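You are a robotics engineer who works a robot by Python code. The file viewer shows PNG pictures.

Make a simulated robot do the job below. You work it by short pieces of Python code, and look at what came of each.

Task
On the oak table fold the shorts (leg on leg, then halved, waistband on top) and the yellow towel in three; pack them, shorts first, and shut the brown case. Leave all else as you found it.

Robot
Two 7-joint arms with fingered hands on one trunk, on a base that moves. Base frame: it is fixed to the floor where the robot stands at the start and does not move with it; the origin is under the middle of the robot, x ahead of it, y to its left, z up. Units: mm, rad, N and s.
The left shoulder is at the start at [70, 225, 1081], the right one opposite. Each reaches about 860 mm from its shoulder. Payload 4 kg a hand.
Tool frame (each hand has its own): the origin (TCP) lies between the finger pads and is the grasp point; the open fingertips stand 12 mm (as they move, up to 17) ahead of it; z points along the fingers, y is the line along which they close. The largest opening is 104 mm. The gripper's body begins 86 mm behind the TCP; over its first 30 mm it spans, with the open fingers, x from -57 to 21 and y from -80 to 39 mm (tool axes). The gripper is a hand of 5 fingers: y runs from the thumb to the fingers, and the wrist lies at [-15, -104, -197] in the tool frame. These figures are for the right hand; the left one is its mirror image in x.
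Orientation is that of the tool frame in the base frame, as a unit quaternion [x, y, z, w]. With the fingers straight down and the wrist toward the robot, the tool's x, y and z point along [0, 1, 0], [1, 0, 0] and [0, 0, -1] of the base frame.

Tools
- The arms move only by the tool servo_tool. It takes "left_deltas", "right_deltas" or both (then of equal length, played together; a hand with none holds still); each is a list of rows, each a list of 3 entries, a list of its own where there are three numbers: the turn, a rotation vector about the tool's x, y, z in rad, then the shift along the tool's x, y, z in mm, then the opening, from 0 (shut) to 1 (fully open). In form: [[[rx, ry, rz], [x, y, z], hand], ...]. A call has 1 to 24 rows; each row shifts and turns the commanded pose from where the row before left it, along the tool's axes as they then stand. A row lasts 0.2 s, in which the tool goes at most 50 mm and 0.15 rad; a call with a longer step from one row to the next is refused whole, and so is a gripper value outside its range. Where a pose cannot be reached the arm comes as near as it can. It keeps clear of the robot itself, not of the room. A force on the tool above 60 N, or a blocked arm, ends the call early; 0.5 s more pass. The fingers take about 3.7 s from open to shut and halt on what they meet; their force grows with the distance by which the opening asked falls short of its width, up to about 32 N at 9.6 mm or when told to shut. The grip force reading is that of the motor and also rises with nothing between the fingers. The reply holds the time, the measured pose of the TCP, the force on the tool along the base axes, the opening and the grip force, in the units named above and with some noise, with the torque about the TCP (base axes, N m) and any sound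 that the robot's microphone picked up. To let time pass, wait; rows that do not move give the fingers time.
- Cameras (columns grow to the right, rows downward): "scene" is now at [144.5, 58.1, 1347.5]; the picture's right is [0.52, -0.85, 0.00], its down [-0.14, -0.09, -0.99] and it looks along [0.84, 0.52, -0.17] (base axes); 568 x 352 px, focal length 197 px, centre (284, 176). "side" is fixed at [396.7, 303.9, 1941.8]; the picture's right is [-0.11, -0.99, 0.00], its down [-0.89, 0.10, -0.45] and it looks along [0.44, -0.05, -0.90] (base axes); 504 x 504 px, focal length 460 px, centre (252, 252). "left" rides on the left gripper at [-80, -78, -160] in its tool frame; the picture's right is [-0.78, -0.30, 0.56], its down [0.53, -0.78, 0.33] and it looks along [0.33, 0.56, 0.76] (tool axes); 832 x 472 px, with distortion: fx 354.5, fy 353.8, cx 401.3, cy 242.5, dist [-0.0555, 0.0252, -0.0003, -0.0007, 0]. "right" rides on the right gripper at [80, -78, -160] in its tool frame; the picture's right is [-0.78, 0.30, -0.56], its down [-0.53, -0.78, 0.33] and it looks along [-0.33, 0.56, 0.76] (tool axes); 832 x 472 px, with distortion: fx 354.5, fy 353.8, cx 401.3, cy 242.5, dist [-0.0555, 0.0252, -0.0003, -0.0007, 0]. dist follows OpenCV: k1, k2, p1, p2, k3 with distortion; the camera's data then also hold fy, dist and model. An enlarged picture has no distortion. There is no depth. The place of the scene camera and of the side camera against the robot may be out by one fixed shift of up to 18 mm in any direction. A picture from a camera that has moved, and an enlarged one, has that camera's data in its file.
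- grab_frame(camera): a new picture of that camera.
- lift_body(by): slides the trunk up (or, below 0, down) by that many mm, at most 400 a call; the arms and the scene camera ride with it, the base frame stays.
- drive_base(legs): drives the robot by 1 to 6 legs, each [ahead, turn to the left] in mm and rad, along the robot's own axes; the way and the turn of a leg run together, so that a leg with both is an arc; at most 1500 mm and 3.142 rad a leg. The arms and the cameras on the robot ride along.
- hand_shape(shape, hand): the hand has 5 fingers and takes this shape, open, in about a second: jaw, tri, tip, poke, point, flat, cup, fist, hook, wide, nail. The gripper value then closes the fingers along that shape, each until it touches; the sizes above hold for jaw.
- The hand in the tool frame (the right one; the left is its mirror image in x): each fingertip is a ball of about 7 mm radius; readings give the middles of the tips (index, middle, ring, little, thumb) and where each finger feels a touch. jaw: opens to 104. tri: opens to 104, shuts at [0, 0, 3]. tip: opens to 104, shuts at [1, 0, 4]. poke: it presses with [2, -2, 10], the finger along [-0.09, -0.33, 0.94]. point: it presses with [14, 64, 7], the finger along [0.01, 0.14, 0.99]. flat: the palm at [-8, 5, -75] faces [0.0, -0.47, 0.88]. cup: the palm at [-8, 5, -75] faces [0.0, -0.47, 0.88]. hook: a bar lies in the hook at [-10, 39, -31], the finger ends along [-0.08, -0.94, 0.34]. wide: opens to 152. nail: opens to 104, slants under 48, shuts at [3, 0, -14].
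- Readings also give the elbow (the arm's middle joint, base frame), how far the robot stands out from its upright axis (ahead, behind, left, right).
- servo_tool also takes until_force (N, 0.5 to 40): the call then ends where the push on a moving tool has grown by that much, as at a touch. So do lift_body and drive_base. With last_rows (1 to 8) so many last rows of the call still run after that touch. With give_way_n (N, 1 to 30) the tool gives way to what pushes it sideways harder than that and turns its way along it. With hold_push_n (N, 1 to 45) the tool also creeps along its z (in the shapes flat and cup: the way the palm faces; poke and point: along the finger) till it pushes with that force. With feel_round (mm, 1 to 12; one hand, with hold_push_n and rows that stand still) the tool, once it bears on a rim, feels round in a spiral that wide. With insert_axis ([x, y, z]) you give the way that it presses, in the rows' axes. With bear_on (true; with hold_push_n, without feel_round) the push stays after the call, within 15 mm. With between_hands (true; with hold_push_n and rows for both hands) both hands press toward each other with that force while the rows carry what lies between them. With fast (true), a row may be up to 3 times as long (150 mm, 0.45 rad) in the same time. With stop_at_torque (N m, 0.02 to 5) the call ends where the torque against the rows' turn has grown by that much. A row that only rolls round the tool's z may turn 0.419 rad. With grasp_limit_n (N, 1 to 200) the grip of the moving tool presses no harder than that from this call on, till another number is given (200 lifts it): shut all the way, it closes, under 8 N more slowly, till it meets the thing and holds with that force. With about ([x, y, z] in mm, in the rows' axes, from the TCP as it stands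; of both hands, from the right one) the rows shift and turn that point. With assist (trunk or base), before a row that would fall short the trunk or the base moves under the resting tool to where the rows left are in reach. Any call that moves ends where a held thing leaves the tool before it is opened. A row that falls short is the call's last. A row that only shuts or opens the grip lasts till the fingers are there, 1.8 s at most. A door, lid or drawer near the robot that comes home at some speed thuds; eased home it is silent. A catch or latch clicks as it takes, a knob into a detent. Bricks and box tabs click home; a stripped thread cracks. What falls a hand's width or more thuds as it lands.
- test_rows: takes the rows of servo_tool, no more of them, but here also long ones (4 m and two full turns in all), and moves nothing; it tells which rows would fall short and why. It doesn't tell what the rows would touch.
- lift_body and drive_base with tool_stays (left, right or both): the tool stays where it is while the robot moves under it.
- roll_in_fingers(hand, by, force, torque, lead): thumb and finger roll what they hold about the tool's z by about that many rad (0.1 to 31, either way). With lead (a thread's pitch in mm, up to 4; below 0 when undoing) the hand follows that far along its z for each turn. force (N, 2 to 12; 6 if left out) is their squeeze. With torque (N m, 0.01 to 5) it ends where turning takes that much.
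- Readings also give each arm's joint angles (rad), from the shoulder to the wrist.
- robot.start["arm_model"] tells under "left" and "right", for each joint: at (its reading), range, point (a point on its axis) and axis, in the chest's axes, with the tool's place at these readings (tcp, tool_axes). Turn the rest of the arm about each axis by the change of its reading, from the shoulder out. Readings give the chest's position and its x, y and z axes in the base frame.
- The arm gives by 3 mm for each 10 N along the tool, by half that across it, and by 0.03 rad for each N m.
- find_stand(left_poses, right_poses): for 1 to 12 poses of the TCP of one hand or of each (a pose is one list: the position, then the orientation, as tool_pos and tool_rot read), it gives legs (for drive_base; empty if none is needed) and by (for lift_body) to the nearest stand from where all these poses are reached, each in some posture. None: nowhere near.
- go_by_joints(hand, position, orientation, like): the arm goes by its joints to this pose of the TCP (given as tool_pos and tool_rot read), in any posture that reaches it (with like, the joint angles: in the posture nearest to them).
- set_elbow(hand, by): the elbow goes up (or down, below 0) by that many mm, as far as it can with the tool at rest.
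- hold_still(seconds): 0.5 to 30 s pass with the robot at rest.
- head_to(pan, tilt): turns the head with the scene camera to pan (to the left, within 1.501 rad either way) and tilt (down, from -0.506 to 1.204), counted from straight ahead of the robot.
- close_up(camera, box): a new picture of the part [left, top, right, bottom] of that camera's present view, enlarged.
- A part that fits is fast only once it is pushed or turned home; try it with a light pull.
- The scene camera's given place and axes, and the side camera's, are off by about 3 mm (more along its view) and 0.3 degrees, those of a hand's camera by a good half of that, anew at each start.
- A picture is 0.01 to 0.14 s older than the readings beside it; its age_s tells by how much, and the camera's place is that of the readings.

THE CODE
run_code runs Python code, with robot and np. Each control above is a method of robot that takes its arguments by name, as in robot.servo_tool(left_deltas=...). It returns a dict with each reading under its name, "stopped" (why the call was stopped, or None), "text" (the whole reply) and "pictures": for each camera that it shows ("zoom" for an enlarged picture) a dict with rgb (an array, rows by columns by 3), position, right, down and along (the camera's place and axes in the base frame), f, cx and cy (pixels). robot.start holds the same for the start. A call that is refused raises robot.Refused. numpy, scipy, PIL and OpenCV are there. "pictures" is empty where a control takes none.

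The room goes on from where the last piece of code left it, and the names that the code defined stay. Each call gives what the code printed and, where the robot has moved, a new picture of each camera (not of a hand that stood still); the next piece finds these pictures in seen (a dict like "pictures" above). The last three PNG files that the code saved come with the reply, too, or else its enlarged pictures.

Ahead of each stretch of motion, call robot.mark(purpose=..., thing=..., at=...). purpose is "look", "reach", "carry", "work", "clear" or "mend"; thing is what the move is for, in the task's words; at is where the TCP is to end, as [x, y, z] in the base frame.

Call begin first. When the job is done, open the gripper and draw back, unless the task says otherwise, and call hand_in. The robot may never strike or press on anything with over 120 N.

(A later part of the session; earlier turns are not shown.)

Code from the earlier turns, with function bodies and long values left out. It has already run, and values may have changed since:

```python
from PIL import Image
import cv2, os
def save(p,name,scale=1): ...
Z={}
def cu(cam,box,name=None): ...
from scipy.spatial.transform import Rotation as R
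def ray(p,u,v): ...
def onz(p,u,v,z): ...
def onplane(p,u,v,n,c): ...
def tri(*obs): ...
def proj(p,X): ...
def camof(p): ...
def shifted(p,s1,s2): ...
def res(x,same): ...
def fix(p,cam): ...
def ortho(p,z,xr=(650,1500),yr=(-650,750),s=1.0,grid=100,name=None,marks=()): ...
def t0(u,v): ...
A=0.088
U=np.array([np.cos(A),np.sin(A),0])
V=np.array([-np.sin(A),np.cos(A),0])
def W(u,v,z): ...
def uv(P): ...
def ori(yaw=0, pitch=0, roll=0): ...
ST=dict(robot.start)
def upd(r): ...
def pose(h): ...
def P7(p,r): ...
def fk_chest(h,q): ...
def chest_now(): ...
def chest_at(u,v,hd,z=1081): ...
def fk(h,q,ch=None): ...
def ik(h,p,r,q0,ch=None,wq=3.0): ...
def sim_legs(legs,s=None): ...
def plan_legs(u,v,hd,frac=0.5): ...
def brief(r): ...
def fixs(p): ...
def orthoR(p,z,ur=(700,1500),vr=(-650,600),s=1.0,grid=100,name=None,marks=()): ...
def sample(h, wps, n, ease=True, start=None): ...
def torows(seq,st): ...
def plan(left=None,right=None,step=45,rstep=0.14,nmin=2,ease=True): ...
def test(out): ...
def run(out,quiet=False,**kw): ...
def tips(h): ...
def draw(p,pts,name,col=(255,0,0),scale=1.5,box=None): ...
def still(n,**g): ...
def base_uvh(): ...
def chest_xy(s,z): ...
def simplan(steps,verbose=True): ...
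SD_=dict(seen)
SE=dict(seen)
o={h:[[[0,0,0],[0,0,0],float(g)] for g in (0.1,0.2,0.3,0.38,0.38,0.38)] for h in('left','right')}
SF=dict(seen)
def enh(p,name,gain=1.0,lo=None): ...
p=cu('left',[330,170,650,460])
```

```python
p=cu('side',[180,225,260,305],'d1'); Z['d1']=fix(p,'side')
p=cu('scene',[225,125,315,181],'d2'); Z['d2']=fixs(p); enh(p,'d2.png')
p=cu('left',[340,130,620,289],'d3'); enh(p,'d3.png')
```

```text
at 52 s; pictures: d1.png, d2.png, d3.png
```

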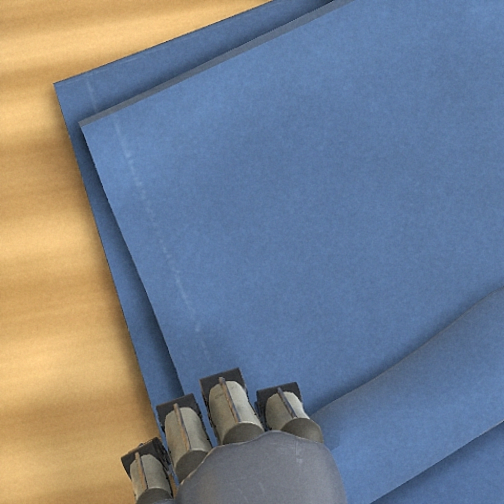

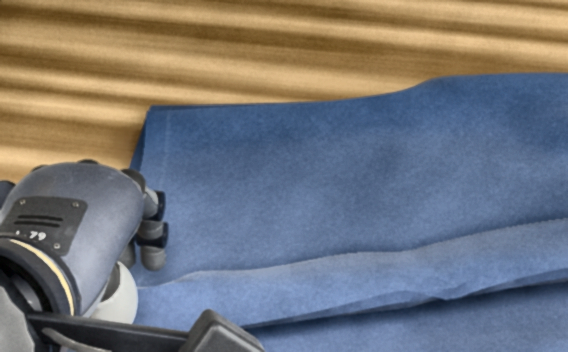

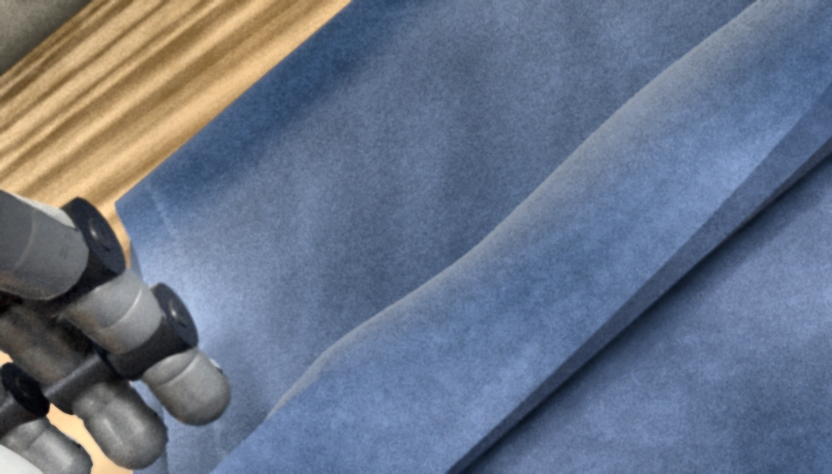

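```python
d3=p
X,e=tri((Z['d1'],79,123),(Z['d2'],151,106),(d3,116,203)); print('top inner hem',uv(X),e)
X,e=tri((SF['left'],388,452),(SE['left'],389,432),(fix(SD_['side'],'side'),218,331)); print('bottom outer hem',uv(X),e)
c1=fix(Z['c1'],'side')
# flap far border: intersect the side view's curve with the left and scene views
def curve_tri(pA,ptsA,pB,ptsB,zs=np.arange(795,860,1.0)):
    ptsB=np.array(ptsB,float); out=[]
    for (u,v) in ptsA:
        best=None
        for z in zs:
            X=onz(pA,u,v,z); q=proj(pB,X)[0]
            d=min(np.linalg.norm(q-(a+np.clip((q-a)@(b-a)/((b-a)@(b-a)),0,1)*(b-a))) for a,b in zip(ptsB[:-1],ptsB[1:]))
            if best is None or d<best[0]: best=(d,X)
        out.append((uv(best[1]),round(best[0],1)))
    return out
def from_ortho(p,u,v,z): return proj(p,W(u,v,z))[0]
A_=[from_ortho(c1,1200-r/1.7,370-c/1.7,810) for c,r in((240,557),(300,527),(370,493),(425,477),(500,435),(600,390))]
print(curve_tri(c1,A_,d3,[(215,472),(270,415),(330,348),(400,303),(480,245),(540,187),(620,110),(700,47),(762,0)]))
print(curve_tri(c1,A_,Z['d2'],[(135,287),(165,281),(200,270),(260,268),(320,258),(370,251),(410,247),(470,232),(530,222),(568,218)]))
A2=[from_ortho(c1,1200-r/1.7,370-c/1.7,810) for c,r in((250,636),(350,596),(450,551))]
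print('crease',curve_tri(c1,A2,d3,[(447,472),(560,370),(680,250),(832,95)]))
```

```text
top inner hem [1021.2  309.1  819. ] [4.0, 3.9, 0.6]
bottom outer hem [768.9 284.2 804.6] [0.4, 0.9, 1.3]
[(array([867.9, 229.3, 821. ]), np.float64(1.6)), (array([889.5, 193.7, 811. ]), np.float64(1.1)), (array([909.5, 152.5, 811. ]), np.float64(0.9)), (array([919.8, 120. , 809. ]), np.float64(5.9)), (array([951. ,  73.5, 795. ]), np.float64(221.4)), (array([977.8,  13.8, 795. ]), np.float64(525.3))]
[(array([868.7, 229.2, 819. ]), np.float64(0.1)), (array([889.9, 193.6, 810. ]), np.float64(0.1)), (array([910.8, 152.2, 808. ]), np.float64(0.2)), (array([918.4, 120.3, 812. ]), np.float64(0.4)), (array([943.1,  76.3, 812. ]), np.float64(0.1)), (array([969.5,  17.6, 812. ]), np.float64(18.9))]
crease [(array([827.6, 222.8, 805. ]), np.float64(63.9)), (array([847. , 164.7, 816. ]), np.float64(1.6)), (array([877.4, 104.8, 806. ]), np.float64(138.9))]
at 52 s; pictures: none, as the robot has not moved
```

```python
def tcp_for(point,r,tool_pt): return np.array(point)-r.apply(tool_pt)
swL=ori(0.33,-0.12); swR=ori(0.33,-0.12)
gsw=0.8; yf=7+gsw*52
sL=tcp_for(W(893,222,812),swL,[3,yf,4]); sR=tcp_for(W(1002,-22,812),swR,[-3,yf,4])
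dsw=-(np.cos(.33)*U+np.sin(.33)*V)
print(uv(sL),uv(sR))
wl=[(W(830,245,862),ori(0.15,0.3),0.55),(sL+[0,0,28],swL,gsw),(sL,swL,gsw)]
wr=[(W(970,-115,868),ori(0.1,0.3,-0.12),0.55),(sR+[0,0,30],swR,gsw),(sR,swR,gsw)]
simplan([('servo',{'left':wl,'right':wr}),('servo',{'left':[(sL+dsw*120,swL,gsw)],'right':[(sR+dsw*130,swR,gsw)]})])
o=plan(left=wl,right=wr,step=22,rstep=0.09); t=test(o)
```

```text
[848.8 203.7 821.8] [955.8 -34.6 821.8]
servo base [ 220.6   22.7 1079.7] 0.086
    left tcp [848.8 203.7 821.8] elbow [534.7 358.7 911.1] wrist [ 768.1  191.9 1030.1] elbow v range 358 453 zmin 876 err 0.0 q [ 0.97  0.3  -0.76  1.46  0.42 -1.69  0.88]
    right tcp [955.8 -34.6 821.8] elbow [ 635.5 -246.9 1098.5] wrist [ 884.9  -74.8 1030.1] elbow v range -325 -247 zmin 1098 err 0.0 q [ 1.65  0.3  -1.96  0.93 -1.51  0.84 -2.7 ]
servo base [ 220.6   22.7 1079.7] 0.086
    left tcp [735.3 164.8 821.8] elbow [499.1 370.1 871.4] wrist [ 654.6  153.  1030.1] elbow v range 362 370 zmin 871 err 0.0 q [ 0.81  0.34 -0.79  1.92  0.38 -1.95  1.08]
    right tcp [832.8 -76.8 821.8] elbow [ 593.5 -353.2 1141.1] wrist [ 762.  -116.9 1030.1] elbow v range -353 -264 zmin 1107 err 0.0 q [ 1.83  0.63 -2.1   1.66 -1.83  0.82 -2.21]
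TEST 11 rows: every row is in reach
left fingertips at the last pose, as now bent (base frame): [[854.0, 282.0, 815.0], [846.0, 297.0, 815.0], [841.0, 313.0, 819.0], [838.0, 329.0, 831.0], [802.0, 266.0, 823.0]]
right fingertips at the last pose, as now bent (base frame): [[977.0, 65.0, 814.0], [983.0, 49.0, 815.0], [990.0, 35.0, 817.0], [1000.0, 23.0, 830.0], [930.0, 38.0, 822.0]]
at 52 s; pictures: scene, side
```

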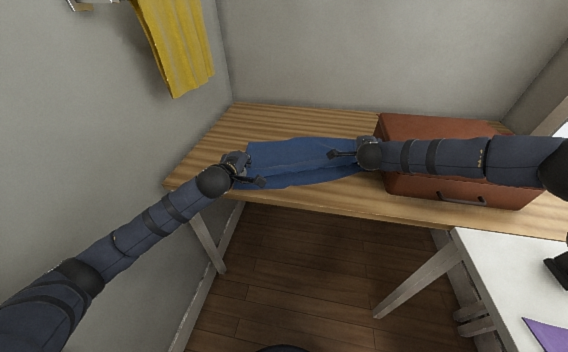

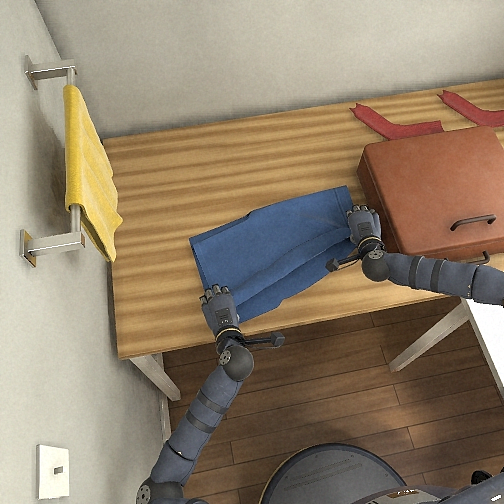

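```python
robot.mark(purpose='mend',thing='shorts (folded-back edge)',at=list(sL))
o=plan(left=wl,right=wr,step=18,rstep=0.08); r=run(o)
for h in('left','right'): print(h,[uv(t) for t in tips(h)])
```

```text
t 55.3 stopped None | base [217.8, 42.0, 0.174] chest z 1079.0 | sounds []
  left uvz [848.8 202.9 822.8] F [-1.3, -0.3, 2.7] w 83.8 gf 0.0 elbow [533.5 357.5 913. ] q [0.981, 0.3, -0.768, 1.452, 0.428, -1.684, 0.88] []
  right uvz [955.4 -34.9 822. ] F [-1.3, 0.7, 4.2] w 85.9 gf 0.1 elbow [ 634.  -244.7 1100. ] q [1.66, 0.281, -1.981, 0.909, -1.478, 0.834, -2.707] []
   ["left joints allow a turn about the tool's z of: [1.92, -1.396]", "right joints allow a turn about the tool's z of: [1.047, -0.175]"]
left [array([895.9, 213. , 813.6]), array([890.1, 229.5, 812.8]), array([886.4, 244.8, 817.6]), array([882.4, 259.9, 832.2]), array([800.7, 186.2, 824.7])]
right [array([998.7, -13.7, 811. ]), array([1003.3,  -29.6,  812.3]), array([1010.1,  -45. ,  815.6]), array([1016.1,  -58.4,  830.8]), array([909.2, -50.7, 824.2])]
at 55 s; pictures: scene, right, left, side
```

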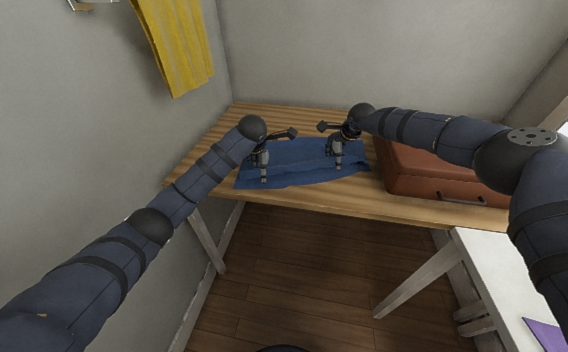

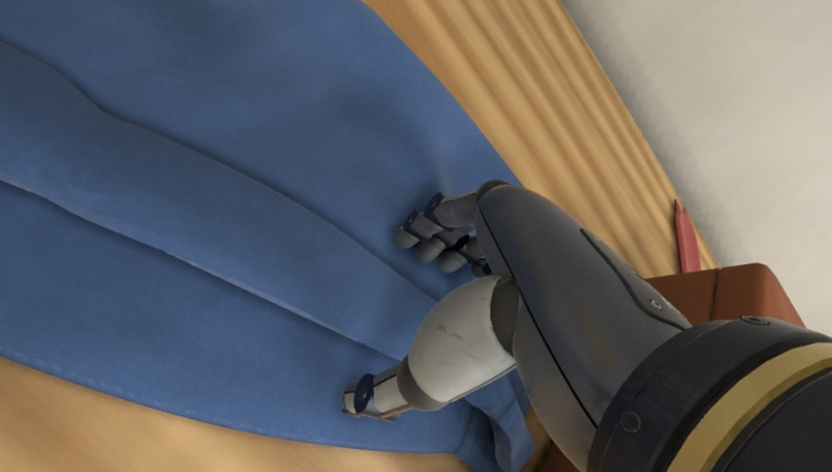

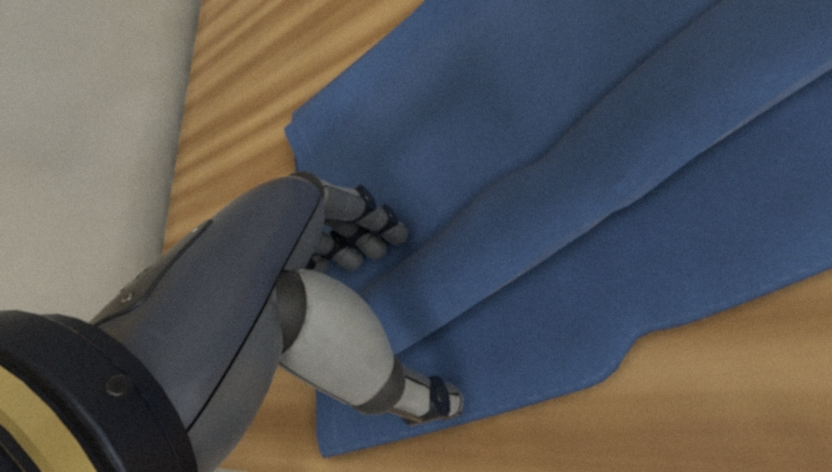

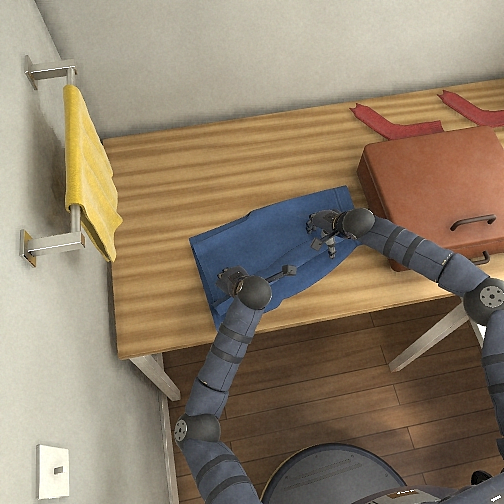

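```python
robot.mark(purpose='mend',thing='shorts (folded-back edge)',at=list(sL+dsw*60))
o=plan(left=[(sL+dsw*60+[0,0,1],swL,gsw)],right=[(sR+dsw*60+[0,0,2],swR,gsw)],step=10); r=run(o)
```

```text
t 57.2 stopped None | base [217.8, 42.0, 0.174] chest z 1080.1 | sounds []
  left uvz [791.9 184.9 822.6] F [1.6, -0.3, 1.0] w 83.5 gf 0.1 elbow [512.3 367.4 891. ] q [0.883, 0.337, -0.764, 1.703, 0.415, -1.817, 0.976] []
  right uvz [899.3 -54.6 823.6] F [-1.2, 1.4, 1.7] w 86.1 gf 0.1 elbow [ 617.2 -298.4 1134. ] q [1.778, 0.445, -2.093, 1.3, -1.611, 0.78, -2.44] []
   ["left joints allow a turn about the tool's z of: [2.618, -2.094]", "right joints allow a turn about the tool's z of: [1.745, -0.175]"]
at 57 s; pictures: scene, right, left, side
```

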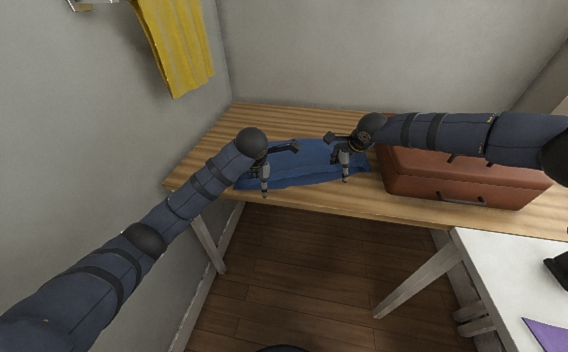

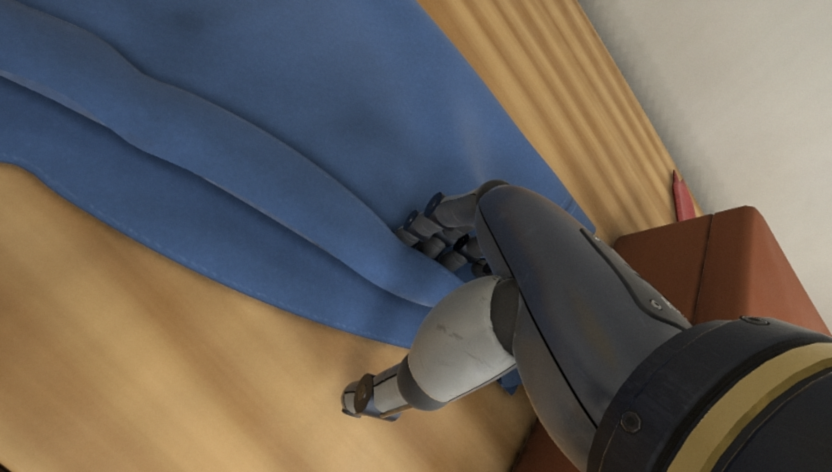

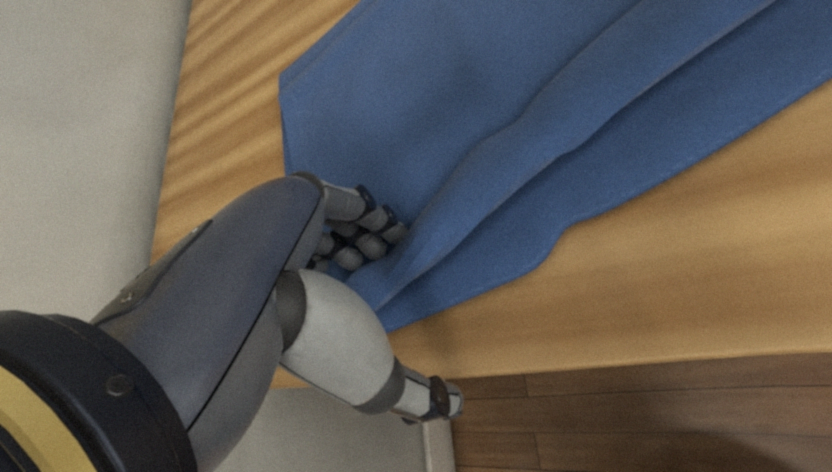

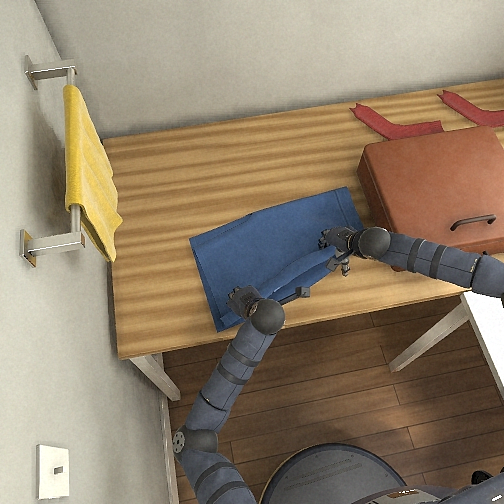

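```python
robot.mark(purpose='mend',thing='shorts (folded-back edge)',at=list(sL+dsw*115))
o=plan(left=[(sL+dsw*112+[0,0,2],ori(0.33,-0.08),gsw)],right=[(sR+dsw*118+[0,0,3],swR,gsw)],step=10); r=run(o)
p=cu('side',[175,160,385,370],'c1'); orthoR(fix(p,'side'),808,(730,1200),(-230,370),name='o1.png',s=1.7,grid=50)
```

```text
t 59.3 stopped None | base [217.8, 42.0, 0.174] chest z 1080.1 | sounds []
  left uvz [742.5 166.7 823.2] F [1.6, 1.1, 0.8] w 83.7 gf 0.0 elbow [496.4 369.8 873. ] q [0.808, 0.351, -0.796, 1.915, 0.36, -1.923, 1.066] []
  right uvz [844.8 -72.6 824.8] F [-0.4, 2.3, 2.3] w 86.1 gf 0.1 elbow [ 597.4 -339.8 1151. ] q [1.857, 0.576, -2.142, 1.59, -1.763, 0.785, -2.238] []
   ["left joints allow a turn about the tool's z of: [4.014, -0.175]", "right joints allow a turn about the tool's z of: [2.269, -0.349]"]
at 59 s; pictures: scene, right, left, side, c1.png, o1.png
```

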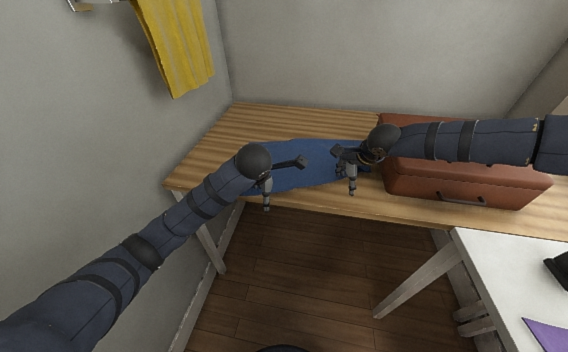

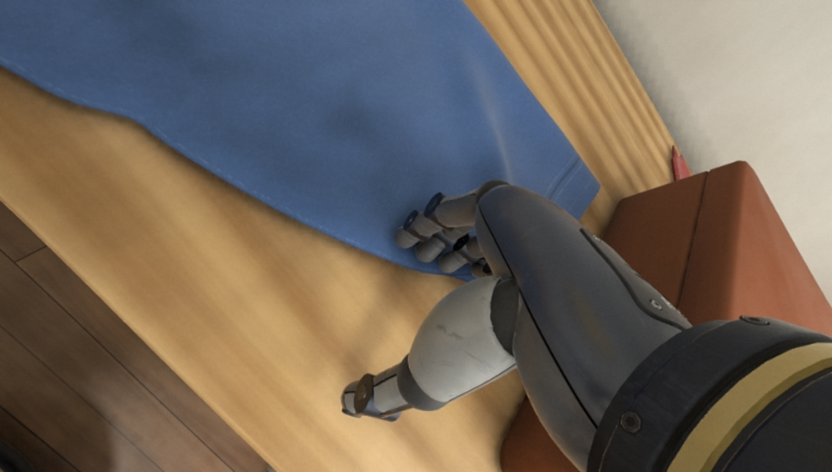

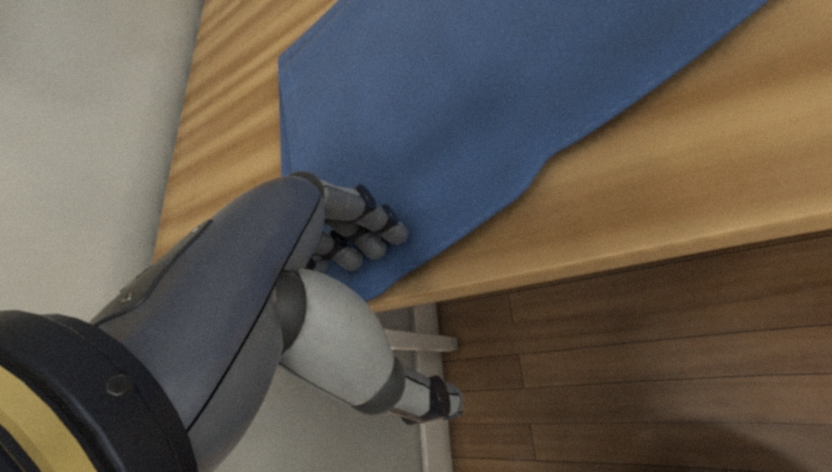

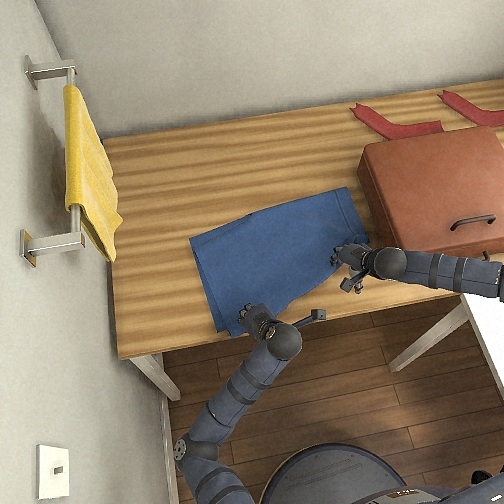

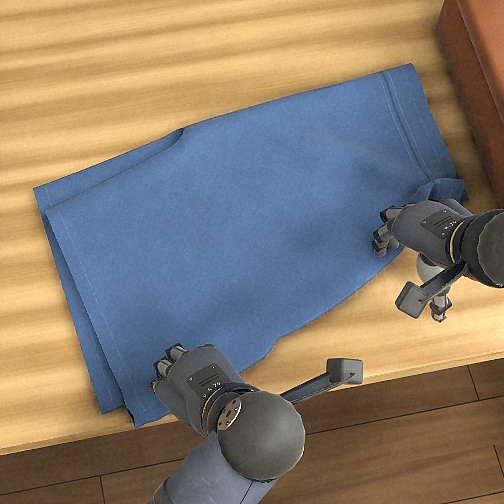

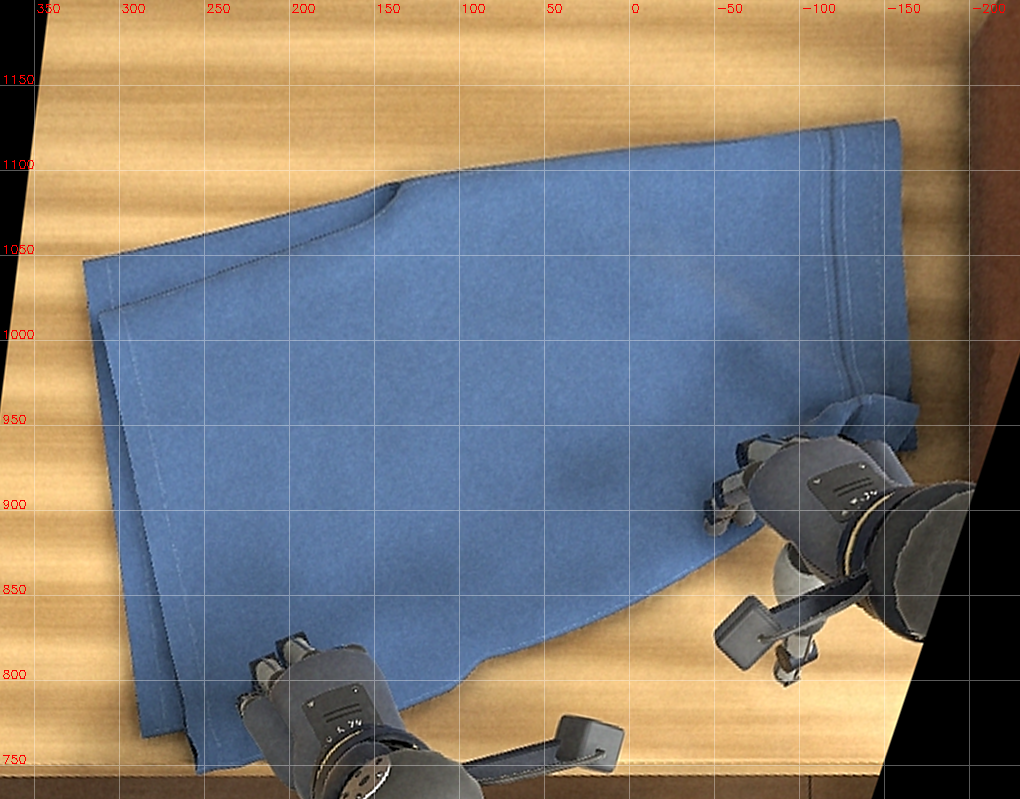

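```python
def hand_pts(h,p,r,g=0.3):
    s=1 if h=='right' else -1; yo=7+52*g
    P=[([6,yo,4],8),([-11,yo,4],8),([-28,yo,0],8),([-43,yo,-14],8),([0,-yo,2],8),
       ([5,yo+12,-30],11),([-20,yo+12,-32],11),([-45,yo+8,-45],11),([0,-yo-12,-28],12),([3,-50,-70],22),
       ([0,20,-75],20),([-38,18,-82],20),([-5,-15,-105],28),([-32,-15,-105],26),([-15,-55,-135],40),([-15,-104,-197],52),
       ([80,-78,-160],24),([45,-78,-160],12)]
    return [(p+r.apply([s*a[0],a[1],a[2]]),b) for a,b in P]
def arm_pts(h,q,ch,g=0.3):
    p,Rm,pts=fk(h,q,ch); out=hand_pts(h,p,R.from_matrix(Rm),g)
    for a,b,r0,r1 in((pts[1],pts[3],58,52),(pts[3],pts[5],52,42)):
        for t in np.linspace(0,1,7): out.append((a+(b-a)*t,r0+(r1-r0)*t))
    return out
def boxd(P,lo,hi):
    d=1e9
    for p,r in P:
        x=np.array([p@U,p@V,p[2]]); e=np.maximum(np.maximum(lo-x,x-hi),0); d=min(d,np.linalg.norm(e)-r)
    return d
OBS={'wall':([-1000,553,0],[2000,900,2500]),'towel':([880,440,1030],[1170,500,1290]),'rail':([815,465,1260],[1232,555,1290]),'case':([840,-586,800],[1192,-202,922]),'handle':([872,-450,920],[892,-332,965]),'back':([1458,-1000,0],[1600,1000,2500]),'switch':([450,535,1115],[526,555,1236]),'white':([-300,-900,700],[750,-368,803]),'tape':([560,-700,800],[700,-540,905])}
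def clear(Q,ch,g=0.3):
    PP={h:arm_pts(h,Q[h],ch,g) for h in Q}; out={}
    for k,(lo,hi) in OBS.items():
        for h in Q: out[h[0]+':'+k]=boxd(PP[h],np.array(lo),np.array(hi))
    for h in Q: out[h[0]+':table']=boxd(PP[h][5:],np.array([748,-900,760]),np.array([1456,540,800]))
    if len(Q)==2: out['arms']=min(np.linalg.norm(a-b)-ra-rb for a,ra in PP['left'] for b,rb in PP['right'])
    return out
def simplan(steps,g=0.3,lim=45,q0=None,base=None,n=6):
    s=np.array(ST['robot x, y, heading'],float); z=ST['chest position'][2]
    if base: s=np.array([*W(base[0],base[1],0)[:2],base[2]+A]); z=base[3]
    Q={h:np.array(q0[h] if q0 else ST[h+'_joint angles'],float) for h in('left','right')}
    PZ={}
    for h in Q:
        p,Rm,_=fk(h,Q[h],chest_xy(s,z)); PZ[h]=(p,R.from_matrix(Rm))
    for st in steps:
        err={h:0 for h in Q}; cl={}
        def solve(h,p,r,ch):
            Q[h],e,er=ik(h,p,r,Q[h],ch); err[h]=max(err[h],e+300*er)
        def acc(ch):
            for k,v in clear(Q,ch,g).items(): cl[k]=min(cl.get(k,1e9),v)
        if st[0] in('drive','lift'):
            for i in range(n):
                if st[0]=='drive': s=sim_legs([[st[1][0]/n,st[1][1]/n]],s)
                else: z+=st[1]/n
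                ch=chest_xy(s,z)
                for h in Q:
                    if h in st[2] or st[2]=='both': solve(h,*PZ[h],ch)
                    else:
                        p,Rm,_=fk(h,Q[h],ch); PZ[h]=(p,R.from_matrix(Rm))
                acc(ch)
        else:
            ch=chest_xy(s,z); m=n*max(len(w) for w in st[1].values())
            seqs={h:sample(h,w,m,False,start=(*PZ[h],0))[0] for h,w in st[1].items()}
            for i in range(m):
                for h in seqs: solve(h,seqs[h][i][0],seqs[h][i][1],ch); PZ[h]=seqs[h][i][:2]
                acc(ch)
        print(st[0],'base',uv([s[0],s[1],z]),round(s[2]-A,3),'near:',{k:int(v) for k,v in cl.items() if v<lim})
        for h in Q:
            pts=fk(h,Q[h],chest_xy(s,z))[2]
            print('   ',h,'tcp',uv(PZ[h][0]).round(0),'elb',uv(pts[3]).round(0),'wr',uv(pts[5]).round(0),'err',round(err[h],1),'q',Q[h].round(2))
    return Q
oF=ori(-0.5,0,0); oN=ori(0.0,0,-0.15)
F0=W(1108,-143,812); N0=W(955,-153,812)
for legs in ([270,-0.2],[300,-0.12]):
    simplan([('servo',{'left':[(W(830,120,900),ori(-0.1),0)],'right':[(W(720,-60,930),ori(0.2,0,-0.1),0)]}),('drive',legs,''),
     ('servo',{'left':[(F0+[0,0,50],oF,0),(F0,oF,0)],'right':[(N0+[0,0,50],oN,0),(N0,oN,0)]}),
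     ('servo',{'left':[(W(1086,80,1010),ori(-0.45,0.1),0)],'right':[(W(933,68,1010),ori(0.2,0.1,-0.1),0)]}),
     ('servo',{'left':[(W(1064,300,830),ori(-0.3,0,0),0)],'right':[(W(911,288,830),ori(0.5,0,-0.1),0)]})])
    print()
```

```text
servo base [ 220.6   22.7 1080.1] 0.086 near: {'arms': 16}
    left tcp [830. 120. 900.] elb [553. 343. 933.] wr [ 728.  145. 1097.] err 0.0 q [ 1.06  0.24 -0.78  1.62  0.55 -1.67  0.65]
    right tcp [720. -60. 930.] elb [ 553. -363. 1228.] wr [ 617.  -76. 1128.] err 0.0 q [ 2.18  0.66 -2.09  2.18 -1.93  1.16 -1.69]
drive base [ 490.2   18.9 1080.1] -0.114 near: {'r:case': 8}
    left tcp [1107.   -7.  900.] elb [879. 267. 933.] wr [1011.   38. 1097.] err 0 q [ 1.06  0.24 -0.78  1.62  0.55 -1.67  0.65]
    right tcp [ 963. -161.  930.] elb [ 739. -425. 1228.] wr [ 859. -156. 1128.] err 0 q [ 2.18  0.66 -2.09  2.18 -1.93  1.16 -1.69]
servo base [ 490.2   18.9 1080.1] -0.114 near: {'l:case': 27, 'r:case': -3, 'l:table': 28, 'r:table': 27, 'arms': 30}
    left tcp [1108. -143.  812.] elb [869. 175. 922.] wr [1024.  -80. 1009.] err 0.0 q [ 1.03 -0.03 -0.94  1.24  0.47 -1.35  0.56]
    right tcp [ 955. -153.  812.] elb [ 793. -398. 1170.] wr [ 851. -138. 1009.] err 0.0 q [ 1.92  0.54 -2.22  2.18 -2.29  1.18 -1.43]
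servo base [ 490.2   18.9 1080.1] -0.114 near: {'r:case': 37, 'arms': 21}
    left tcp [1086.   80. 1010.] elb [880. 337. 971.] wr [ 981.  147. 1196.] err 0.0 q [ 1.15  0.45 -0.58  1.83  0.82 -1.77  0.47]
    right tcp [ 933.   68. 1010.] elb [ 800. -253. 1272.] wr [ 811.   48. 1196.] err 0.0 q [ 2.2   0.09 -1.73  1.93 -1.78  1.33 -1.57]
servo base [ 490.2   18.9 1080.1] -0.114 near: {'l:wall': 13, 'l:towel': 17, 'r:table': 44, 'arms': 22}
    left tcp [1064.  300.  830.] elb [717. 487. 913.] wr [ 969.  345. 1027.] err 0.0 q [ 0.45  0.95 -0.26  1.91  0.94 -1.35  0.26]
    right tcp [911. 288. 830.] elb [ 837.  -99. 1013.] wr [ 820.  211. 1025.] err 35.4 q [ 1.34 -0.4  -1.57  1.41 -2.43  1.41 -1.96]

servo base [ 220.6   22.7 1080.1] 0.086 near: {'arms': 16}
    left tcp [830. 120. 900.] elb [553. 343. 933.] wr [ 728.  145. 1097.] err 0.0 q [ 1.06  0.24 -0.78  1.62  0.55 -1.67  0.65]
    right tcp [720. -60. 930.] elb [ 553. -363. 1228.] wr [ 617.  -76. 1128.] err 0.0 q [ 2.18  0.66 -2.09  2.18 -1.93  1.16 -1.69]
drive base [ 520.4   30.5 1080.1] -0.034 near: {}
    left tcp [1137.   54.  900.] elb [888. 309. 933.] wr [1038.   92. 1097.] err 0 q [ 1.06  0.24 -0.78  1.62  0.55 -1.67  0.65]
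    right tcp [1006. -111.  930.] elb [ 804. -392. 1228.] wr [ 902. -115. 1128.] err 0 q [ 2.18  0.66 -2.09  2.18 -1.93  1.16 -1.69]
servo base [ 520.4   30.5 1080.1] -0.034 near: {'l:case': 27, 'r:case': 0, 'l:table': 28, 'r:table': 27, 'arms': 30}
    left tcp [1108. -143.  812.] elb [880. 182. 923.] wr [1024.  -80. 1009.] err 0.0 q [ 1.03 -0.14 -1.01  1.24  0.45 -1.36  0.59]
    right tcp [ 955. -153.  812.] elb [ 824. -405. 1166.] wr [ 851. -138. 1009.] err 0.0 q [ 1.95  0.7  -2.28  2.35 -2.37  1.26 -1.36]
servo base [ 520.4   30.5 1080.1] -0.034 near: {'r:case': 37, 'arms': 21}
    left tcp [1086.   80. 1010.] elb [896. 342. 969.] wr [ 981.  147. 1196.] err 0.0 q [ 1.16  0.34 -0.63  1.86  0.79 -1.8   0.52]
    right tcp [ 933.   68. 1010.] elb [ 840. -250. 1280.] wr [ 811.   48. 1196.] err 0.0 q [ 2.24  0.19 -1.72  2.1  -1.75  1.39 -1.45]
servo base [ 520.4   30.5 1080.1] -0.034 near: {'l:wall': 4, 'l:towel': 18, 'arms': 22}
    left tcp [1064.  300.  830.] elb [729. 496. 899.] wr [ 969.  345. 1027.] err 0.0 q [ 0.51  0.87 -0.34  1.98  0.88 -1.41  0.3 ]
    right tcp [911. 288. 830.] elb [ 883.  -60. 1064.] wr [ 817.  242. 1028.] err 0.5 q [ 1.52 -0.4  -1.7   1.48 -2.26  1.43 -1.74]
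at 59 s; pictures: none, as the robot has not moved
```

```python
oa=ori(0.15,-0.01)
pa=W(905,238,822)
wl=[(W(765,178,862),ori(0.3,-0.06),0.9),(W(890,232,850),oa,0.9),(pa,oa,0.9)]
wr=[(W(835,-72,870),ori(0.3,-0.1),0.7),(W(735,-85,950),ori(0.2,0,-0.1),0.3)]
simplan([('servo',{'left':wl,'right':wr})],g=0.8)
robot.mark(purpose='mend',thing='shorts (top leg askew)',at=list(pa))
o=plan(left=wl,right=wr,step=25); t=test(o)
if 'every row is in reach' in t['text']:
    r=run(o)
    r=run(still(5,left=0.9),hold_push_n=2.5)
    print([uv(t) for t in tips('left')])
```

```text
servo base [ 220.6   22.7 1080.1] 0.086 near: {'l:table': 38}
    left tcp [905. 238. 822.] elb [538. 370. 924.] wr [ 801.  238. 1020.] err 0.0 q [ 1.01  0.33 -0.75  1.3   0.47 -1.41  0.63]
    right tcp [735. -85. 950.] elb [ 535. -384. 1231.] wr [ 632. -101. 1148.] err 0.0 q [ 2.24  0.73 -2.11  2.14 -1.87  1.13 -1.82]
TEST 13 rows: every row is in reach
left fingertips at the last pose, as now bent (base frame): [[930.0, 322.0, 819.0], [926.0, 339.0, 820.0], [922.0, 355.0, 824.0], [919.0, 370.0, 839.0], [832.0, 305.0, 821.0]]
right fingertips at the last pose, as now bent (base frame): [[785.0, -1.0, 945.0], [790.0, -17.0, 947.0], [794.0, -33.0, 952.0], [797.0, -45.0, 968.0], [693.0, -34.0, 946.0]]
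t 62.3 stopped None | base [217.8, 42.0, 0.174] chest z 1079.7 | sounds []
  left uvz [905.2 237.9 823.9] F [-0.8, -0.8, 1.7] w 94.1 gf 0.1 elbow [536.4 368.3 926. ] q [1.018, 0.332, -0.747, 1.288, 0.469, -1.41, 0.614] []
  right uvz [734.9 -85.3 950.3] F [-0.7, 0.7, 1.6] w 31.7 gf 0.1 elbow [ 532.4 -383.3 1235. ] q [2.25, 0.716, -2.128, 2.128, -1.857, 1.115, -1.819] []
   ["left joints allow a turn about the tool's z of: [1.396, -1.396]", "right joints allow a turn about the tool's z of: [5.411, -0.698]"]
t 63.4 stopped None | base [217.8, 42.0, 0.174] chest z 1079.7 | sounds []
  left uvz [905.4 238.1 822.8] F [0.4, -0.4, 1.0] w 94.1 gf 0.0 elbow [536.4 368.3 926. ] q [1.018, 0.332, -0.747, 1.286, 0.468, -1.408, 0.614] []
  right uvz [735.1 -84.9 950.2] F [-0.9, 0.9, 1.8] w 31.7 gf 0.1 elbow [ 532.4 -383.3 1235. ] q [2.25, 0.714, -2.128, 2.128, -1.855, 1.114, -1.82] []
   ["left joints allow a turn about the tool's z of: [1.396, -1.396]"]
[array([959.8, 240. , 817.9]), array([957.8, 256.7, 818.7]), array([954.7, 273.9, 821.9]), array([953. , 287.7, 839.8]), array([851.8, 230.3, 820.8])]
at 63 s; pictures: scene, right, left, side
```

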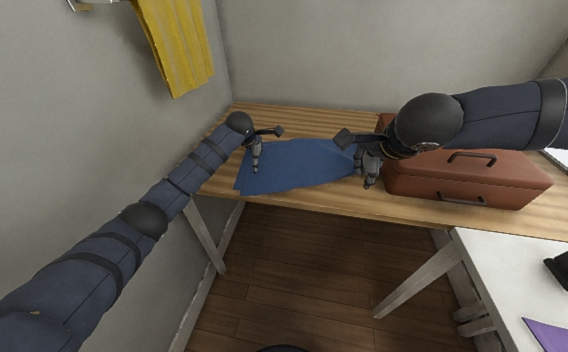

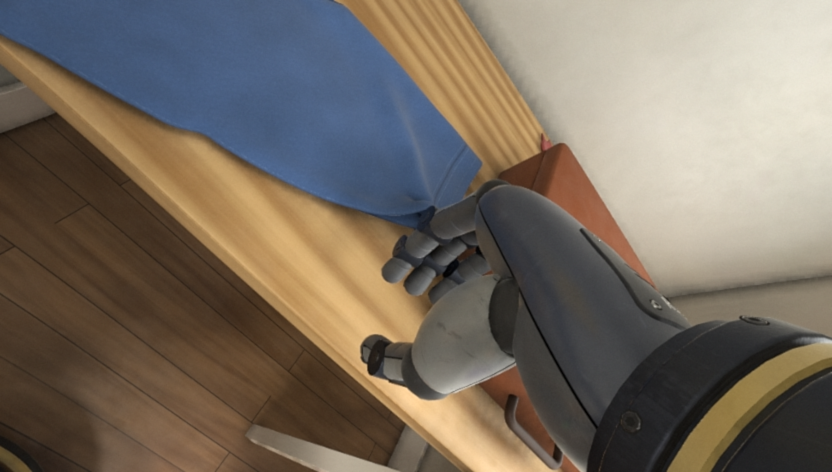

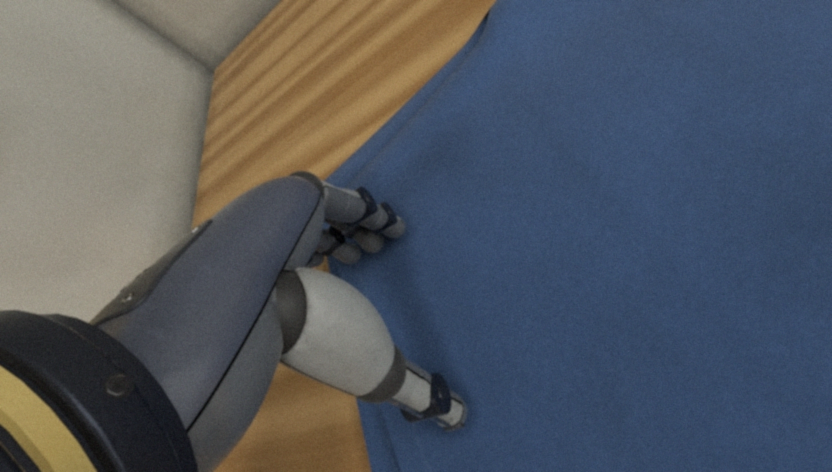

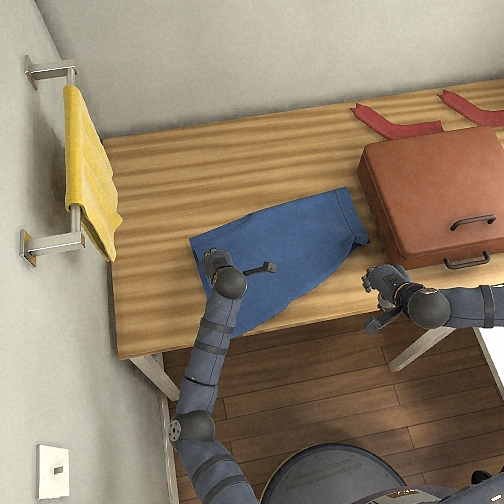

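```python
oa=ori(0.15,0.012)
pb=W(905,238,814.0)
r=run(plan(left=[(pb,oa,0.9)],step=5))
print([uv(t) for t in tips('left')])
robot.mark(purpose='mend',thing='shorts (top leg askew)',at=list(W(929,259,814)))
r=run(plan(left=[(W(929,259,814.0),ori(0.07,0.012),0.9)],step=6))
p=cu('side',[175,160,385,370],'c1'); orthoR(fix(p,'side'),806,(730,1200),(-230,370),name='o1.png',s=1.7,grid=50)
```

```text
t 64.3 stopped None | base [217.8, 42.0, 0.174] chest z 1079.8 | sounds []
  left uvz [905.1 237.5 815.1] F [-1.3, 1.0, 5.0] w 94.1 gf 0.1 elbow [531.5 369.7 919. ] q [0.991, 0.337, -0.747, 1.302, 0.447, -1.382, 0.637] []
  right uvz [734.8 -85.1 950.5] F [-0.4, 1.2, 1.6] w 31.7 gf 0.0 elbow [ 532.4 -383.3 1235. ] q [2.25, 0.714, -2.128, 2.128, -1.857, 1.114, -1.82] []
   ["left joints allow a turn about the tool's z of: [1.396, -1.396]"]
[array([959. , 240.2, 811.8]), array([957.3, 256.5, 812. ]), array([954. , 273.7, 815. ]), array([951.8, 287.6, 832.7]), array([850.8, 228.4, 811.2])]
t 66.2 stopped None | base [217.8, 42.0, 0.174] chest z 1079.7 | sounds []
  left uvz [928.2 257.7 815. ] F [-1.0, -4.0, 3.3] w 94.6 gf 0.0 elbow [538.6 370.1 932. ] q [1.035, 0.337, -0.728, 1.164, 0.531, -1.276, 0.466] []
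  right uvz [734.6 -85.2 950.5] F [-0.3, 0.9, 1.6] w 31.7 gf 0.2 elbow [ 532.4 -383.3 1235. ] q [2.25, 0.714, -2.128, 2.128, -1.855, 1.114, -1.82] []
   ["left joints allow a turn about the tool's z of: [1.047, -1.222]"]
at 66 s; pictures: scene, left, side, c1.png, o1.png
```

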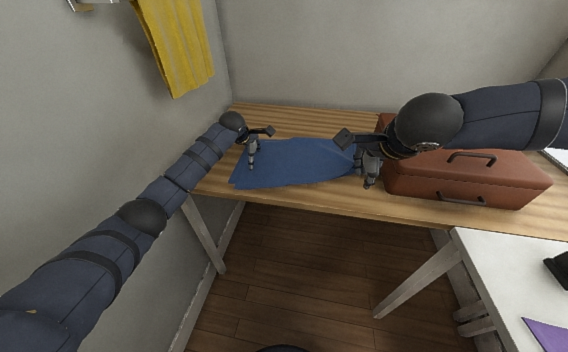

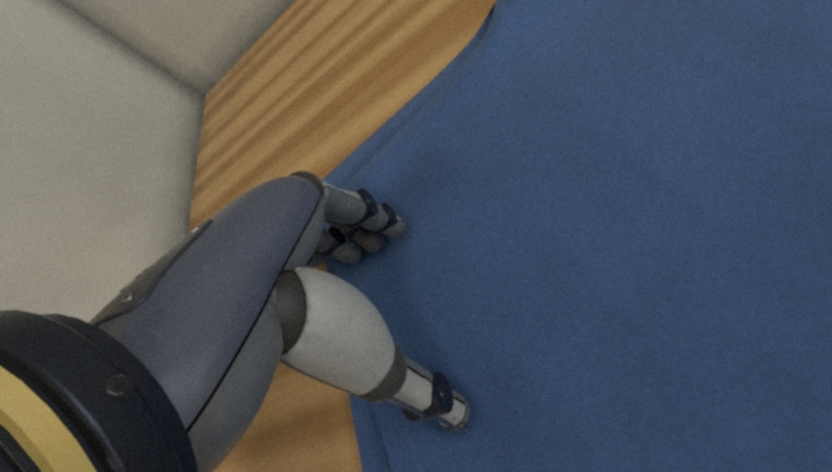

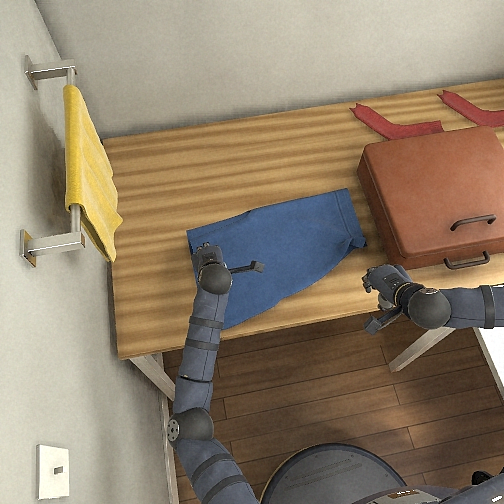

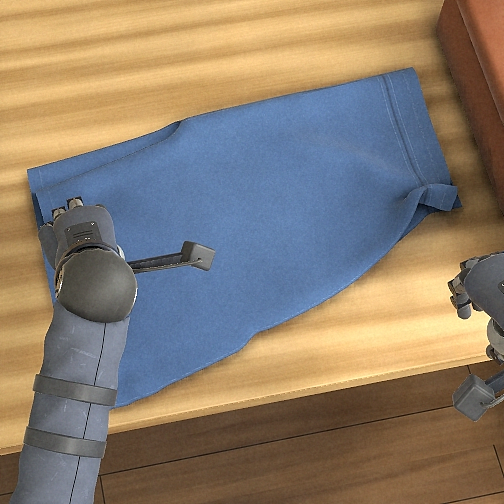

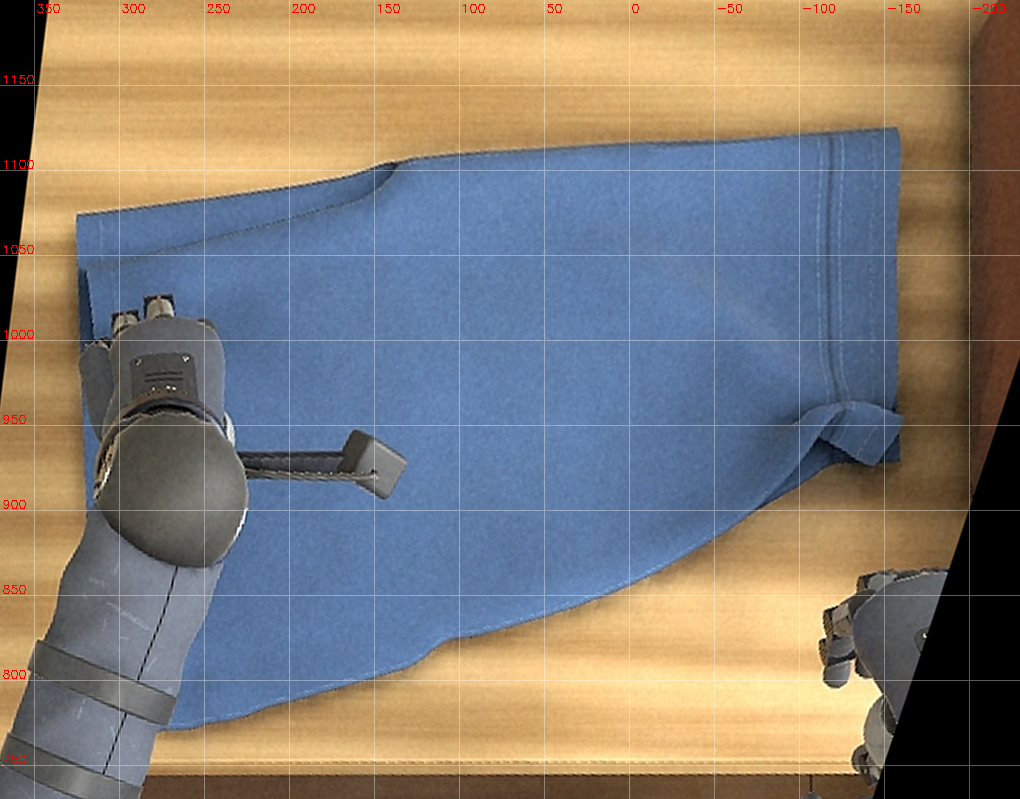

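```python
SG=dict(seen)
p=cu('scene',[215,150,305,206]); Z['e1']=fixs(p); enh(p,'e1.png')
q=dict(Z['e1']); 
orthoR(q,805,(740,960),(120,380),name='o1.png',s=3,grid=20)
orthoR(SG['left'],805,(740,1120),(60,380),name='o2.png',s=2.5,grid=20)
```

```text
at 66 s; pictures: e1.png, o1.png, o2.png
```

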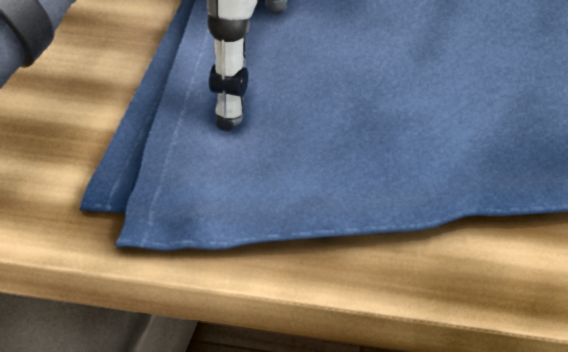

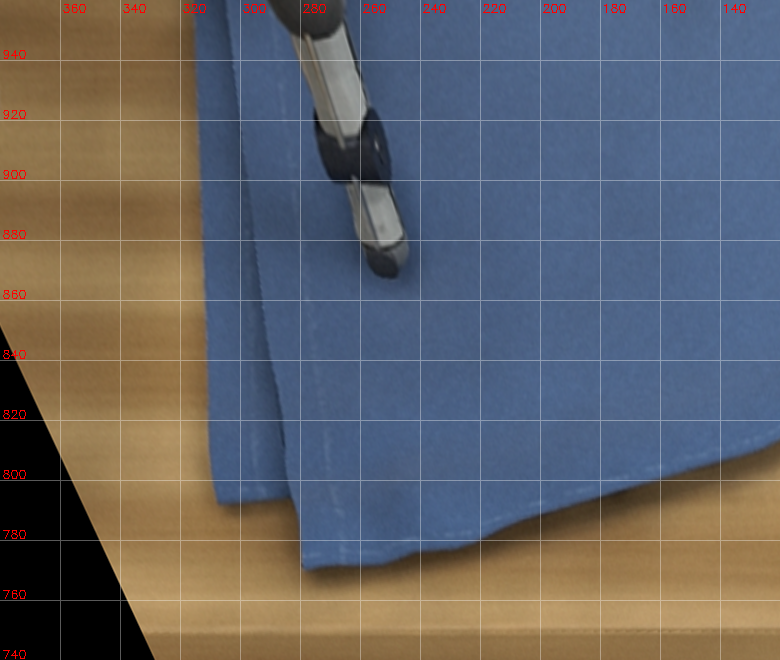

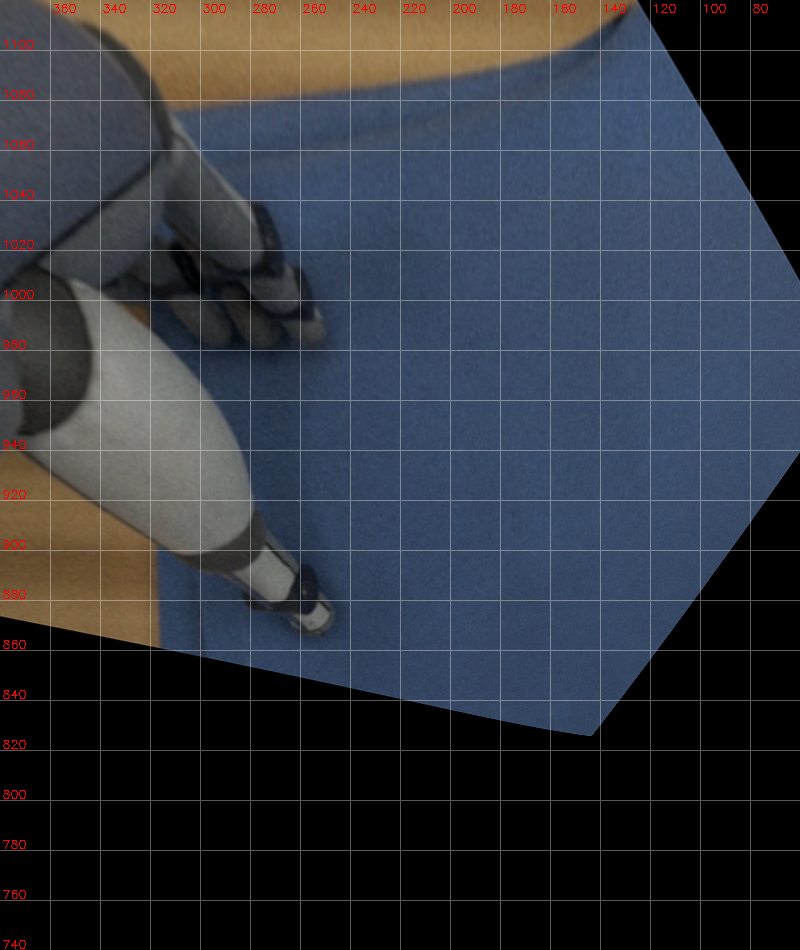

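```python
ot=ori(0.07,0.3); th=np.array(ST['left_fingertips'][4])
t0_=tcp_for(W(777,266,809.5),ot,th); t1_=tcp_for(W(793,294,809.5),ot,th)
wl=[(W(915,260,838),ori(0.07,0.1),0.9),(t0_+[0,0,16],ot,0.9),(t0_,ot,0.9)]
simplan([('servo',{'left':wl})],g=0.9)
robot.mark(purpose='mend',thing='shorts (top leg askew)',at=list(t1_))
r=run(plan(left=wl,step=18))
print([uv(t) for t in tips('left')])
r=run(plan(left=[(t1_,ot,0.9)],step=6))
p=cu('scene',[215,125,385,230]); Z['e1']=fixs(p); 
orthoR(Z['e1'],805,(740,1160),(-200,380),name='o1.png',s=1.8,grid=50)
```

```text
servo base [ 220.6   22.7 1079.7] 0.086 near: {'l:table': 23}
    left tcp [828. 271. 828.] elb [439. 451. 876.] wr [670. 275. 986.] err 0.0 q [ 0.68  0.63 -0.67  1.88  0.31 -1.26  0.75]
    right tcp [737. -82. 950.] elb [ 536. -380. 1235.] wr [ 635.  -99. 1148.] err 0 q [ 2.25  0.71 -2.13  2.13 -1.86  1.11 -1.82]
t 69.2 stopped None | base [217.8, 42.0, 0.174] chest z 1079.6 | sounds []
  left uvz [828.8 272.1 827.6] F [0.8, 0.4, 5.7] w 93.1 gf 0.1 elbow [437.3 450.3 879. ] q [0.689, 0.634, -0.677, 1.864, 0.314, -1.255, 0.754] []
  right uvz [734.7 -85.1 950.5] F [-1.6, 1.8, 1.9] w 31.7 gf 0.0 elbow [ 532.4 -383.3 1235. ] q [2.25, 0.714, -2.128, 2.126, -1.855, 1.114, -1.82] []
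   ["left joints allow a turn about the tool's z of: [3.665, -1.745]"]
[array([880.6, 269.6, 838.9]), array([880.5, 286.8, 839.5]), array([878.2, 304.5, 842.6]), array([872.1, 318. , 859.7]), array([777.8, 268.4, 809.1])]
t 71.0 stopped None | base [217.8, 42.0, 0.174] chest z 1079.5 | sounds []
  left uvz [844.7 297.5 827.9] F [-0.7, -3.0, 3.7] w 91.8 gf 0.1 elbow [437.  458.4 886. ] q [0.705, 0.661, -0.654, 1.792, 0.372, -1.182, 0.696] []
  right uvz [734.8 -85.2 950.4] F [-0.9, 1.9, 1.7] w 31.7 gf 0.0 elbow [ 532.4 -383.3 1235. ] q [2.25, 0.714, -2.128, 2.126, -1.855, 1.114, -1.82] []
   ["left joints allow a turn about the tool's z of: [3.491, -2.269]"]
at 71 s; pictures: scene, left, side, o1.png
```

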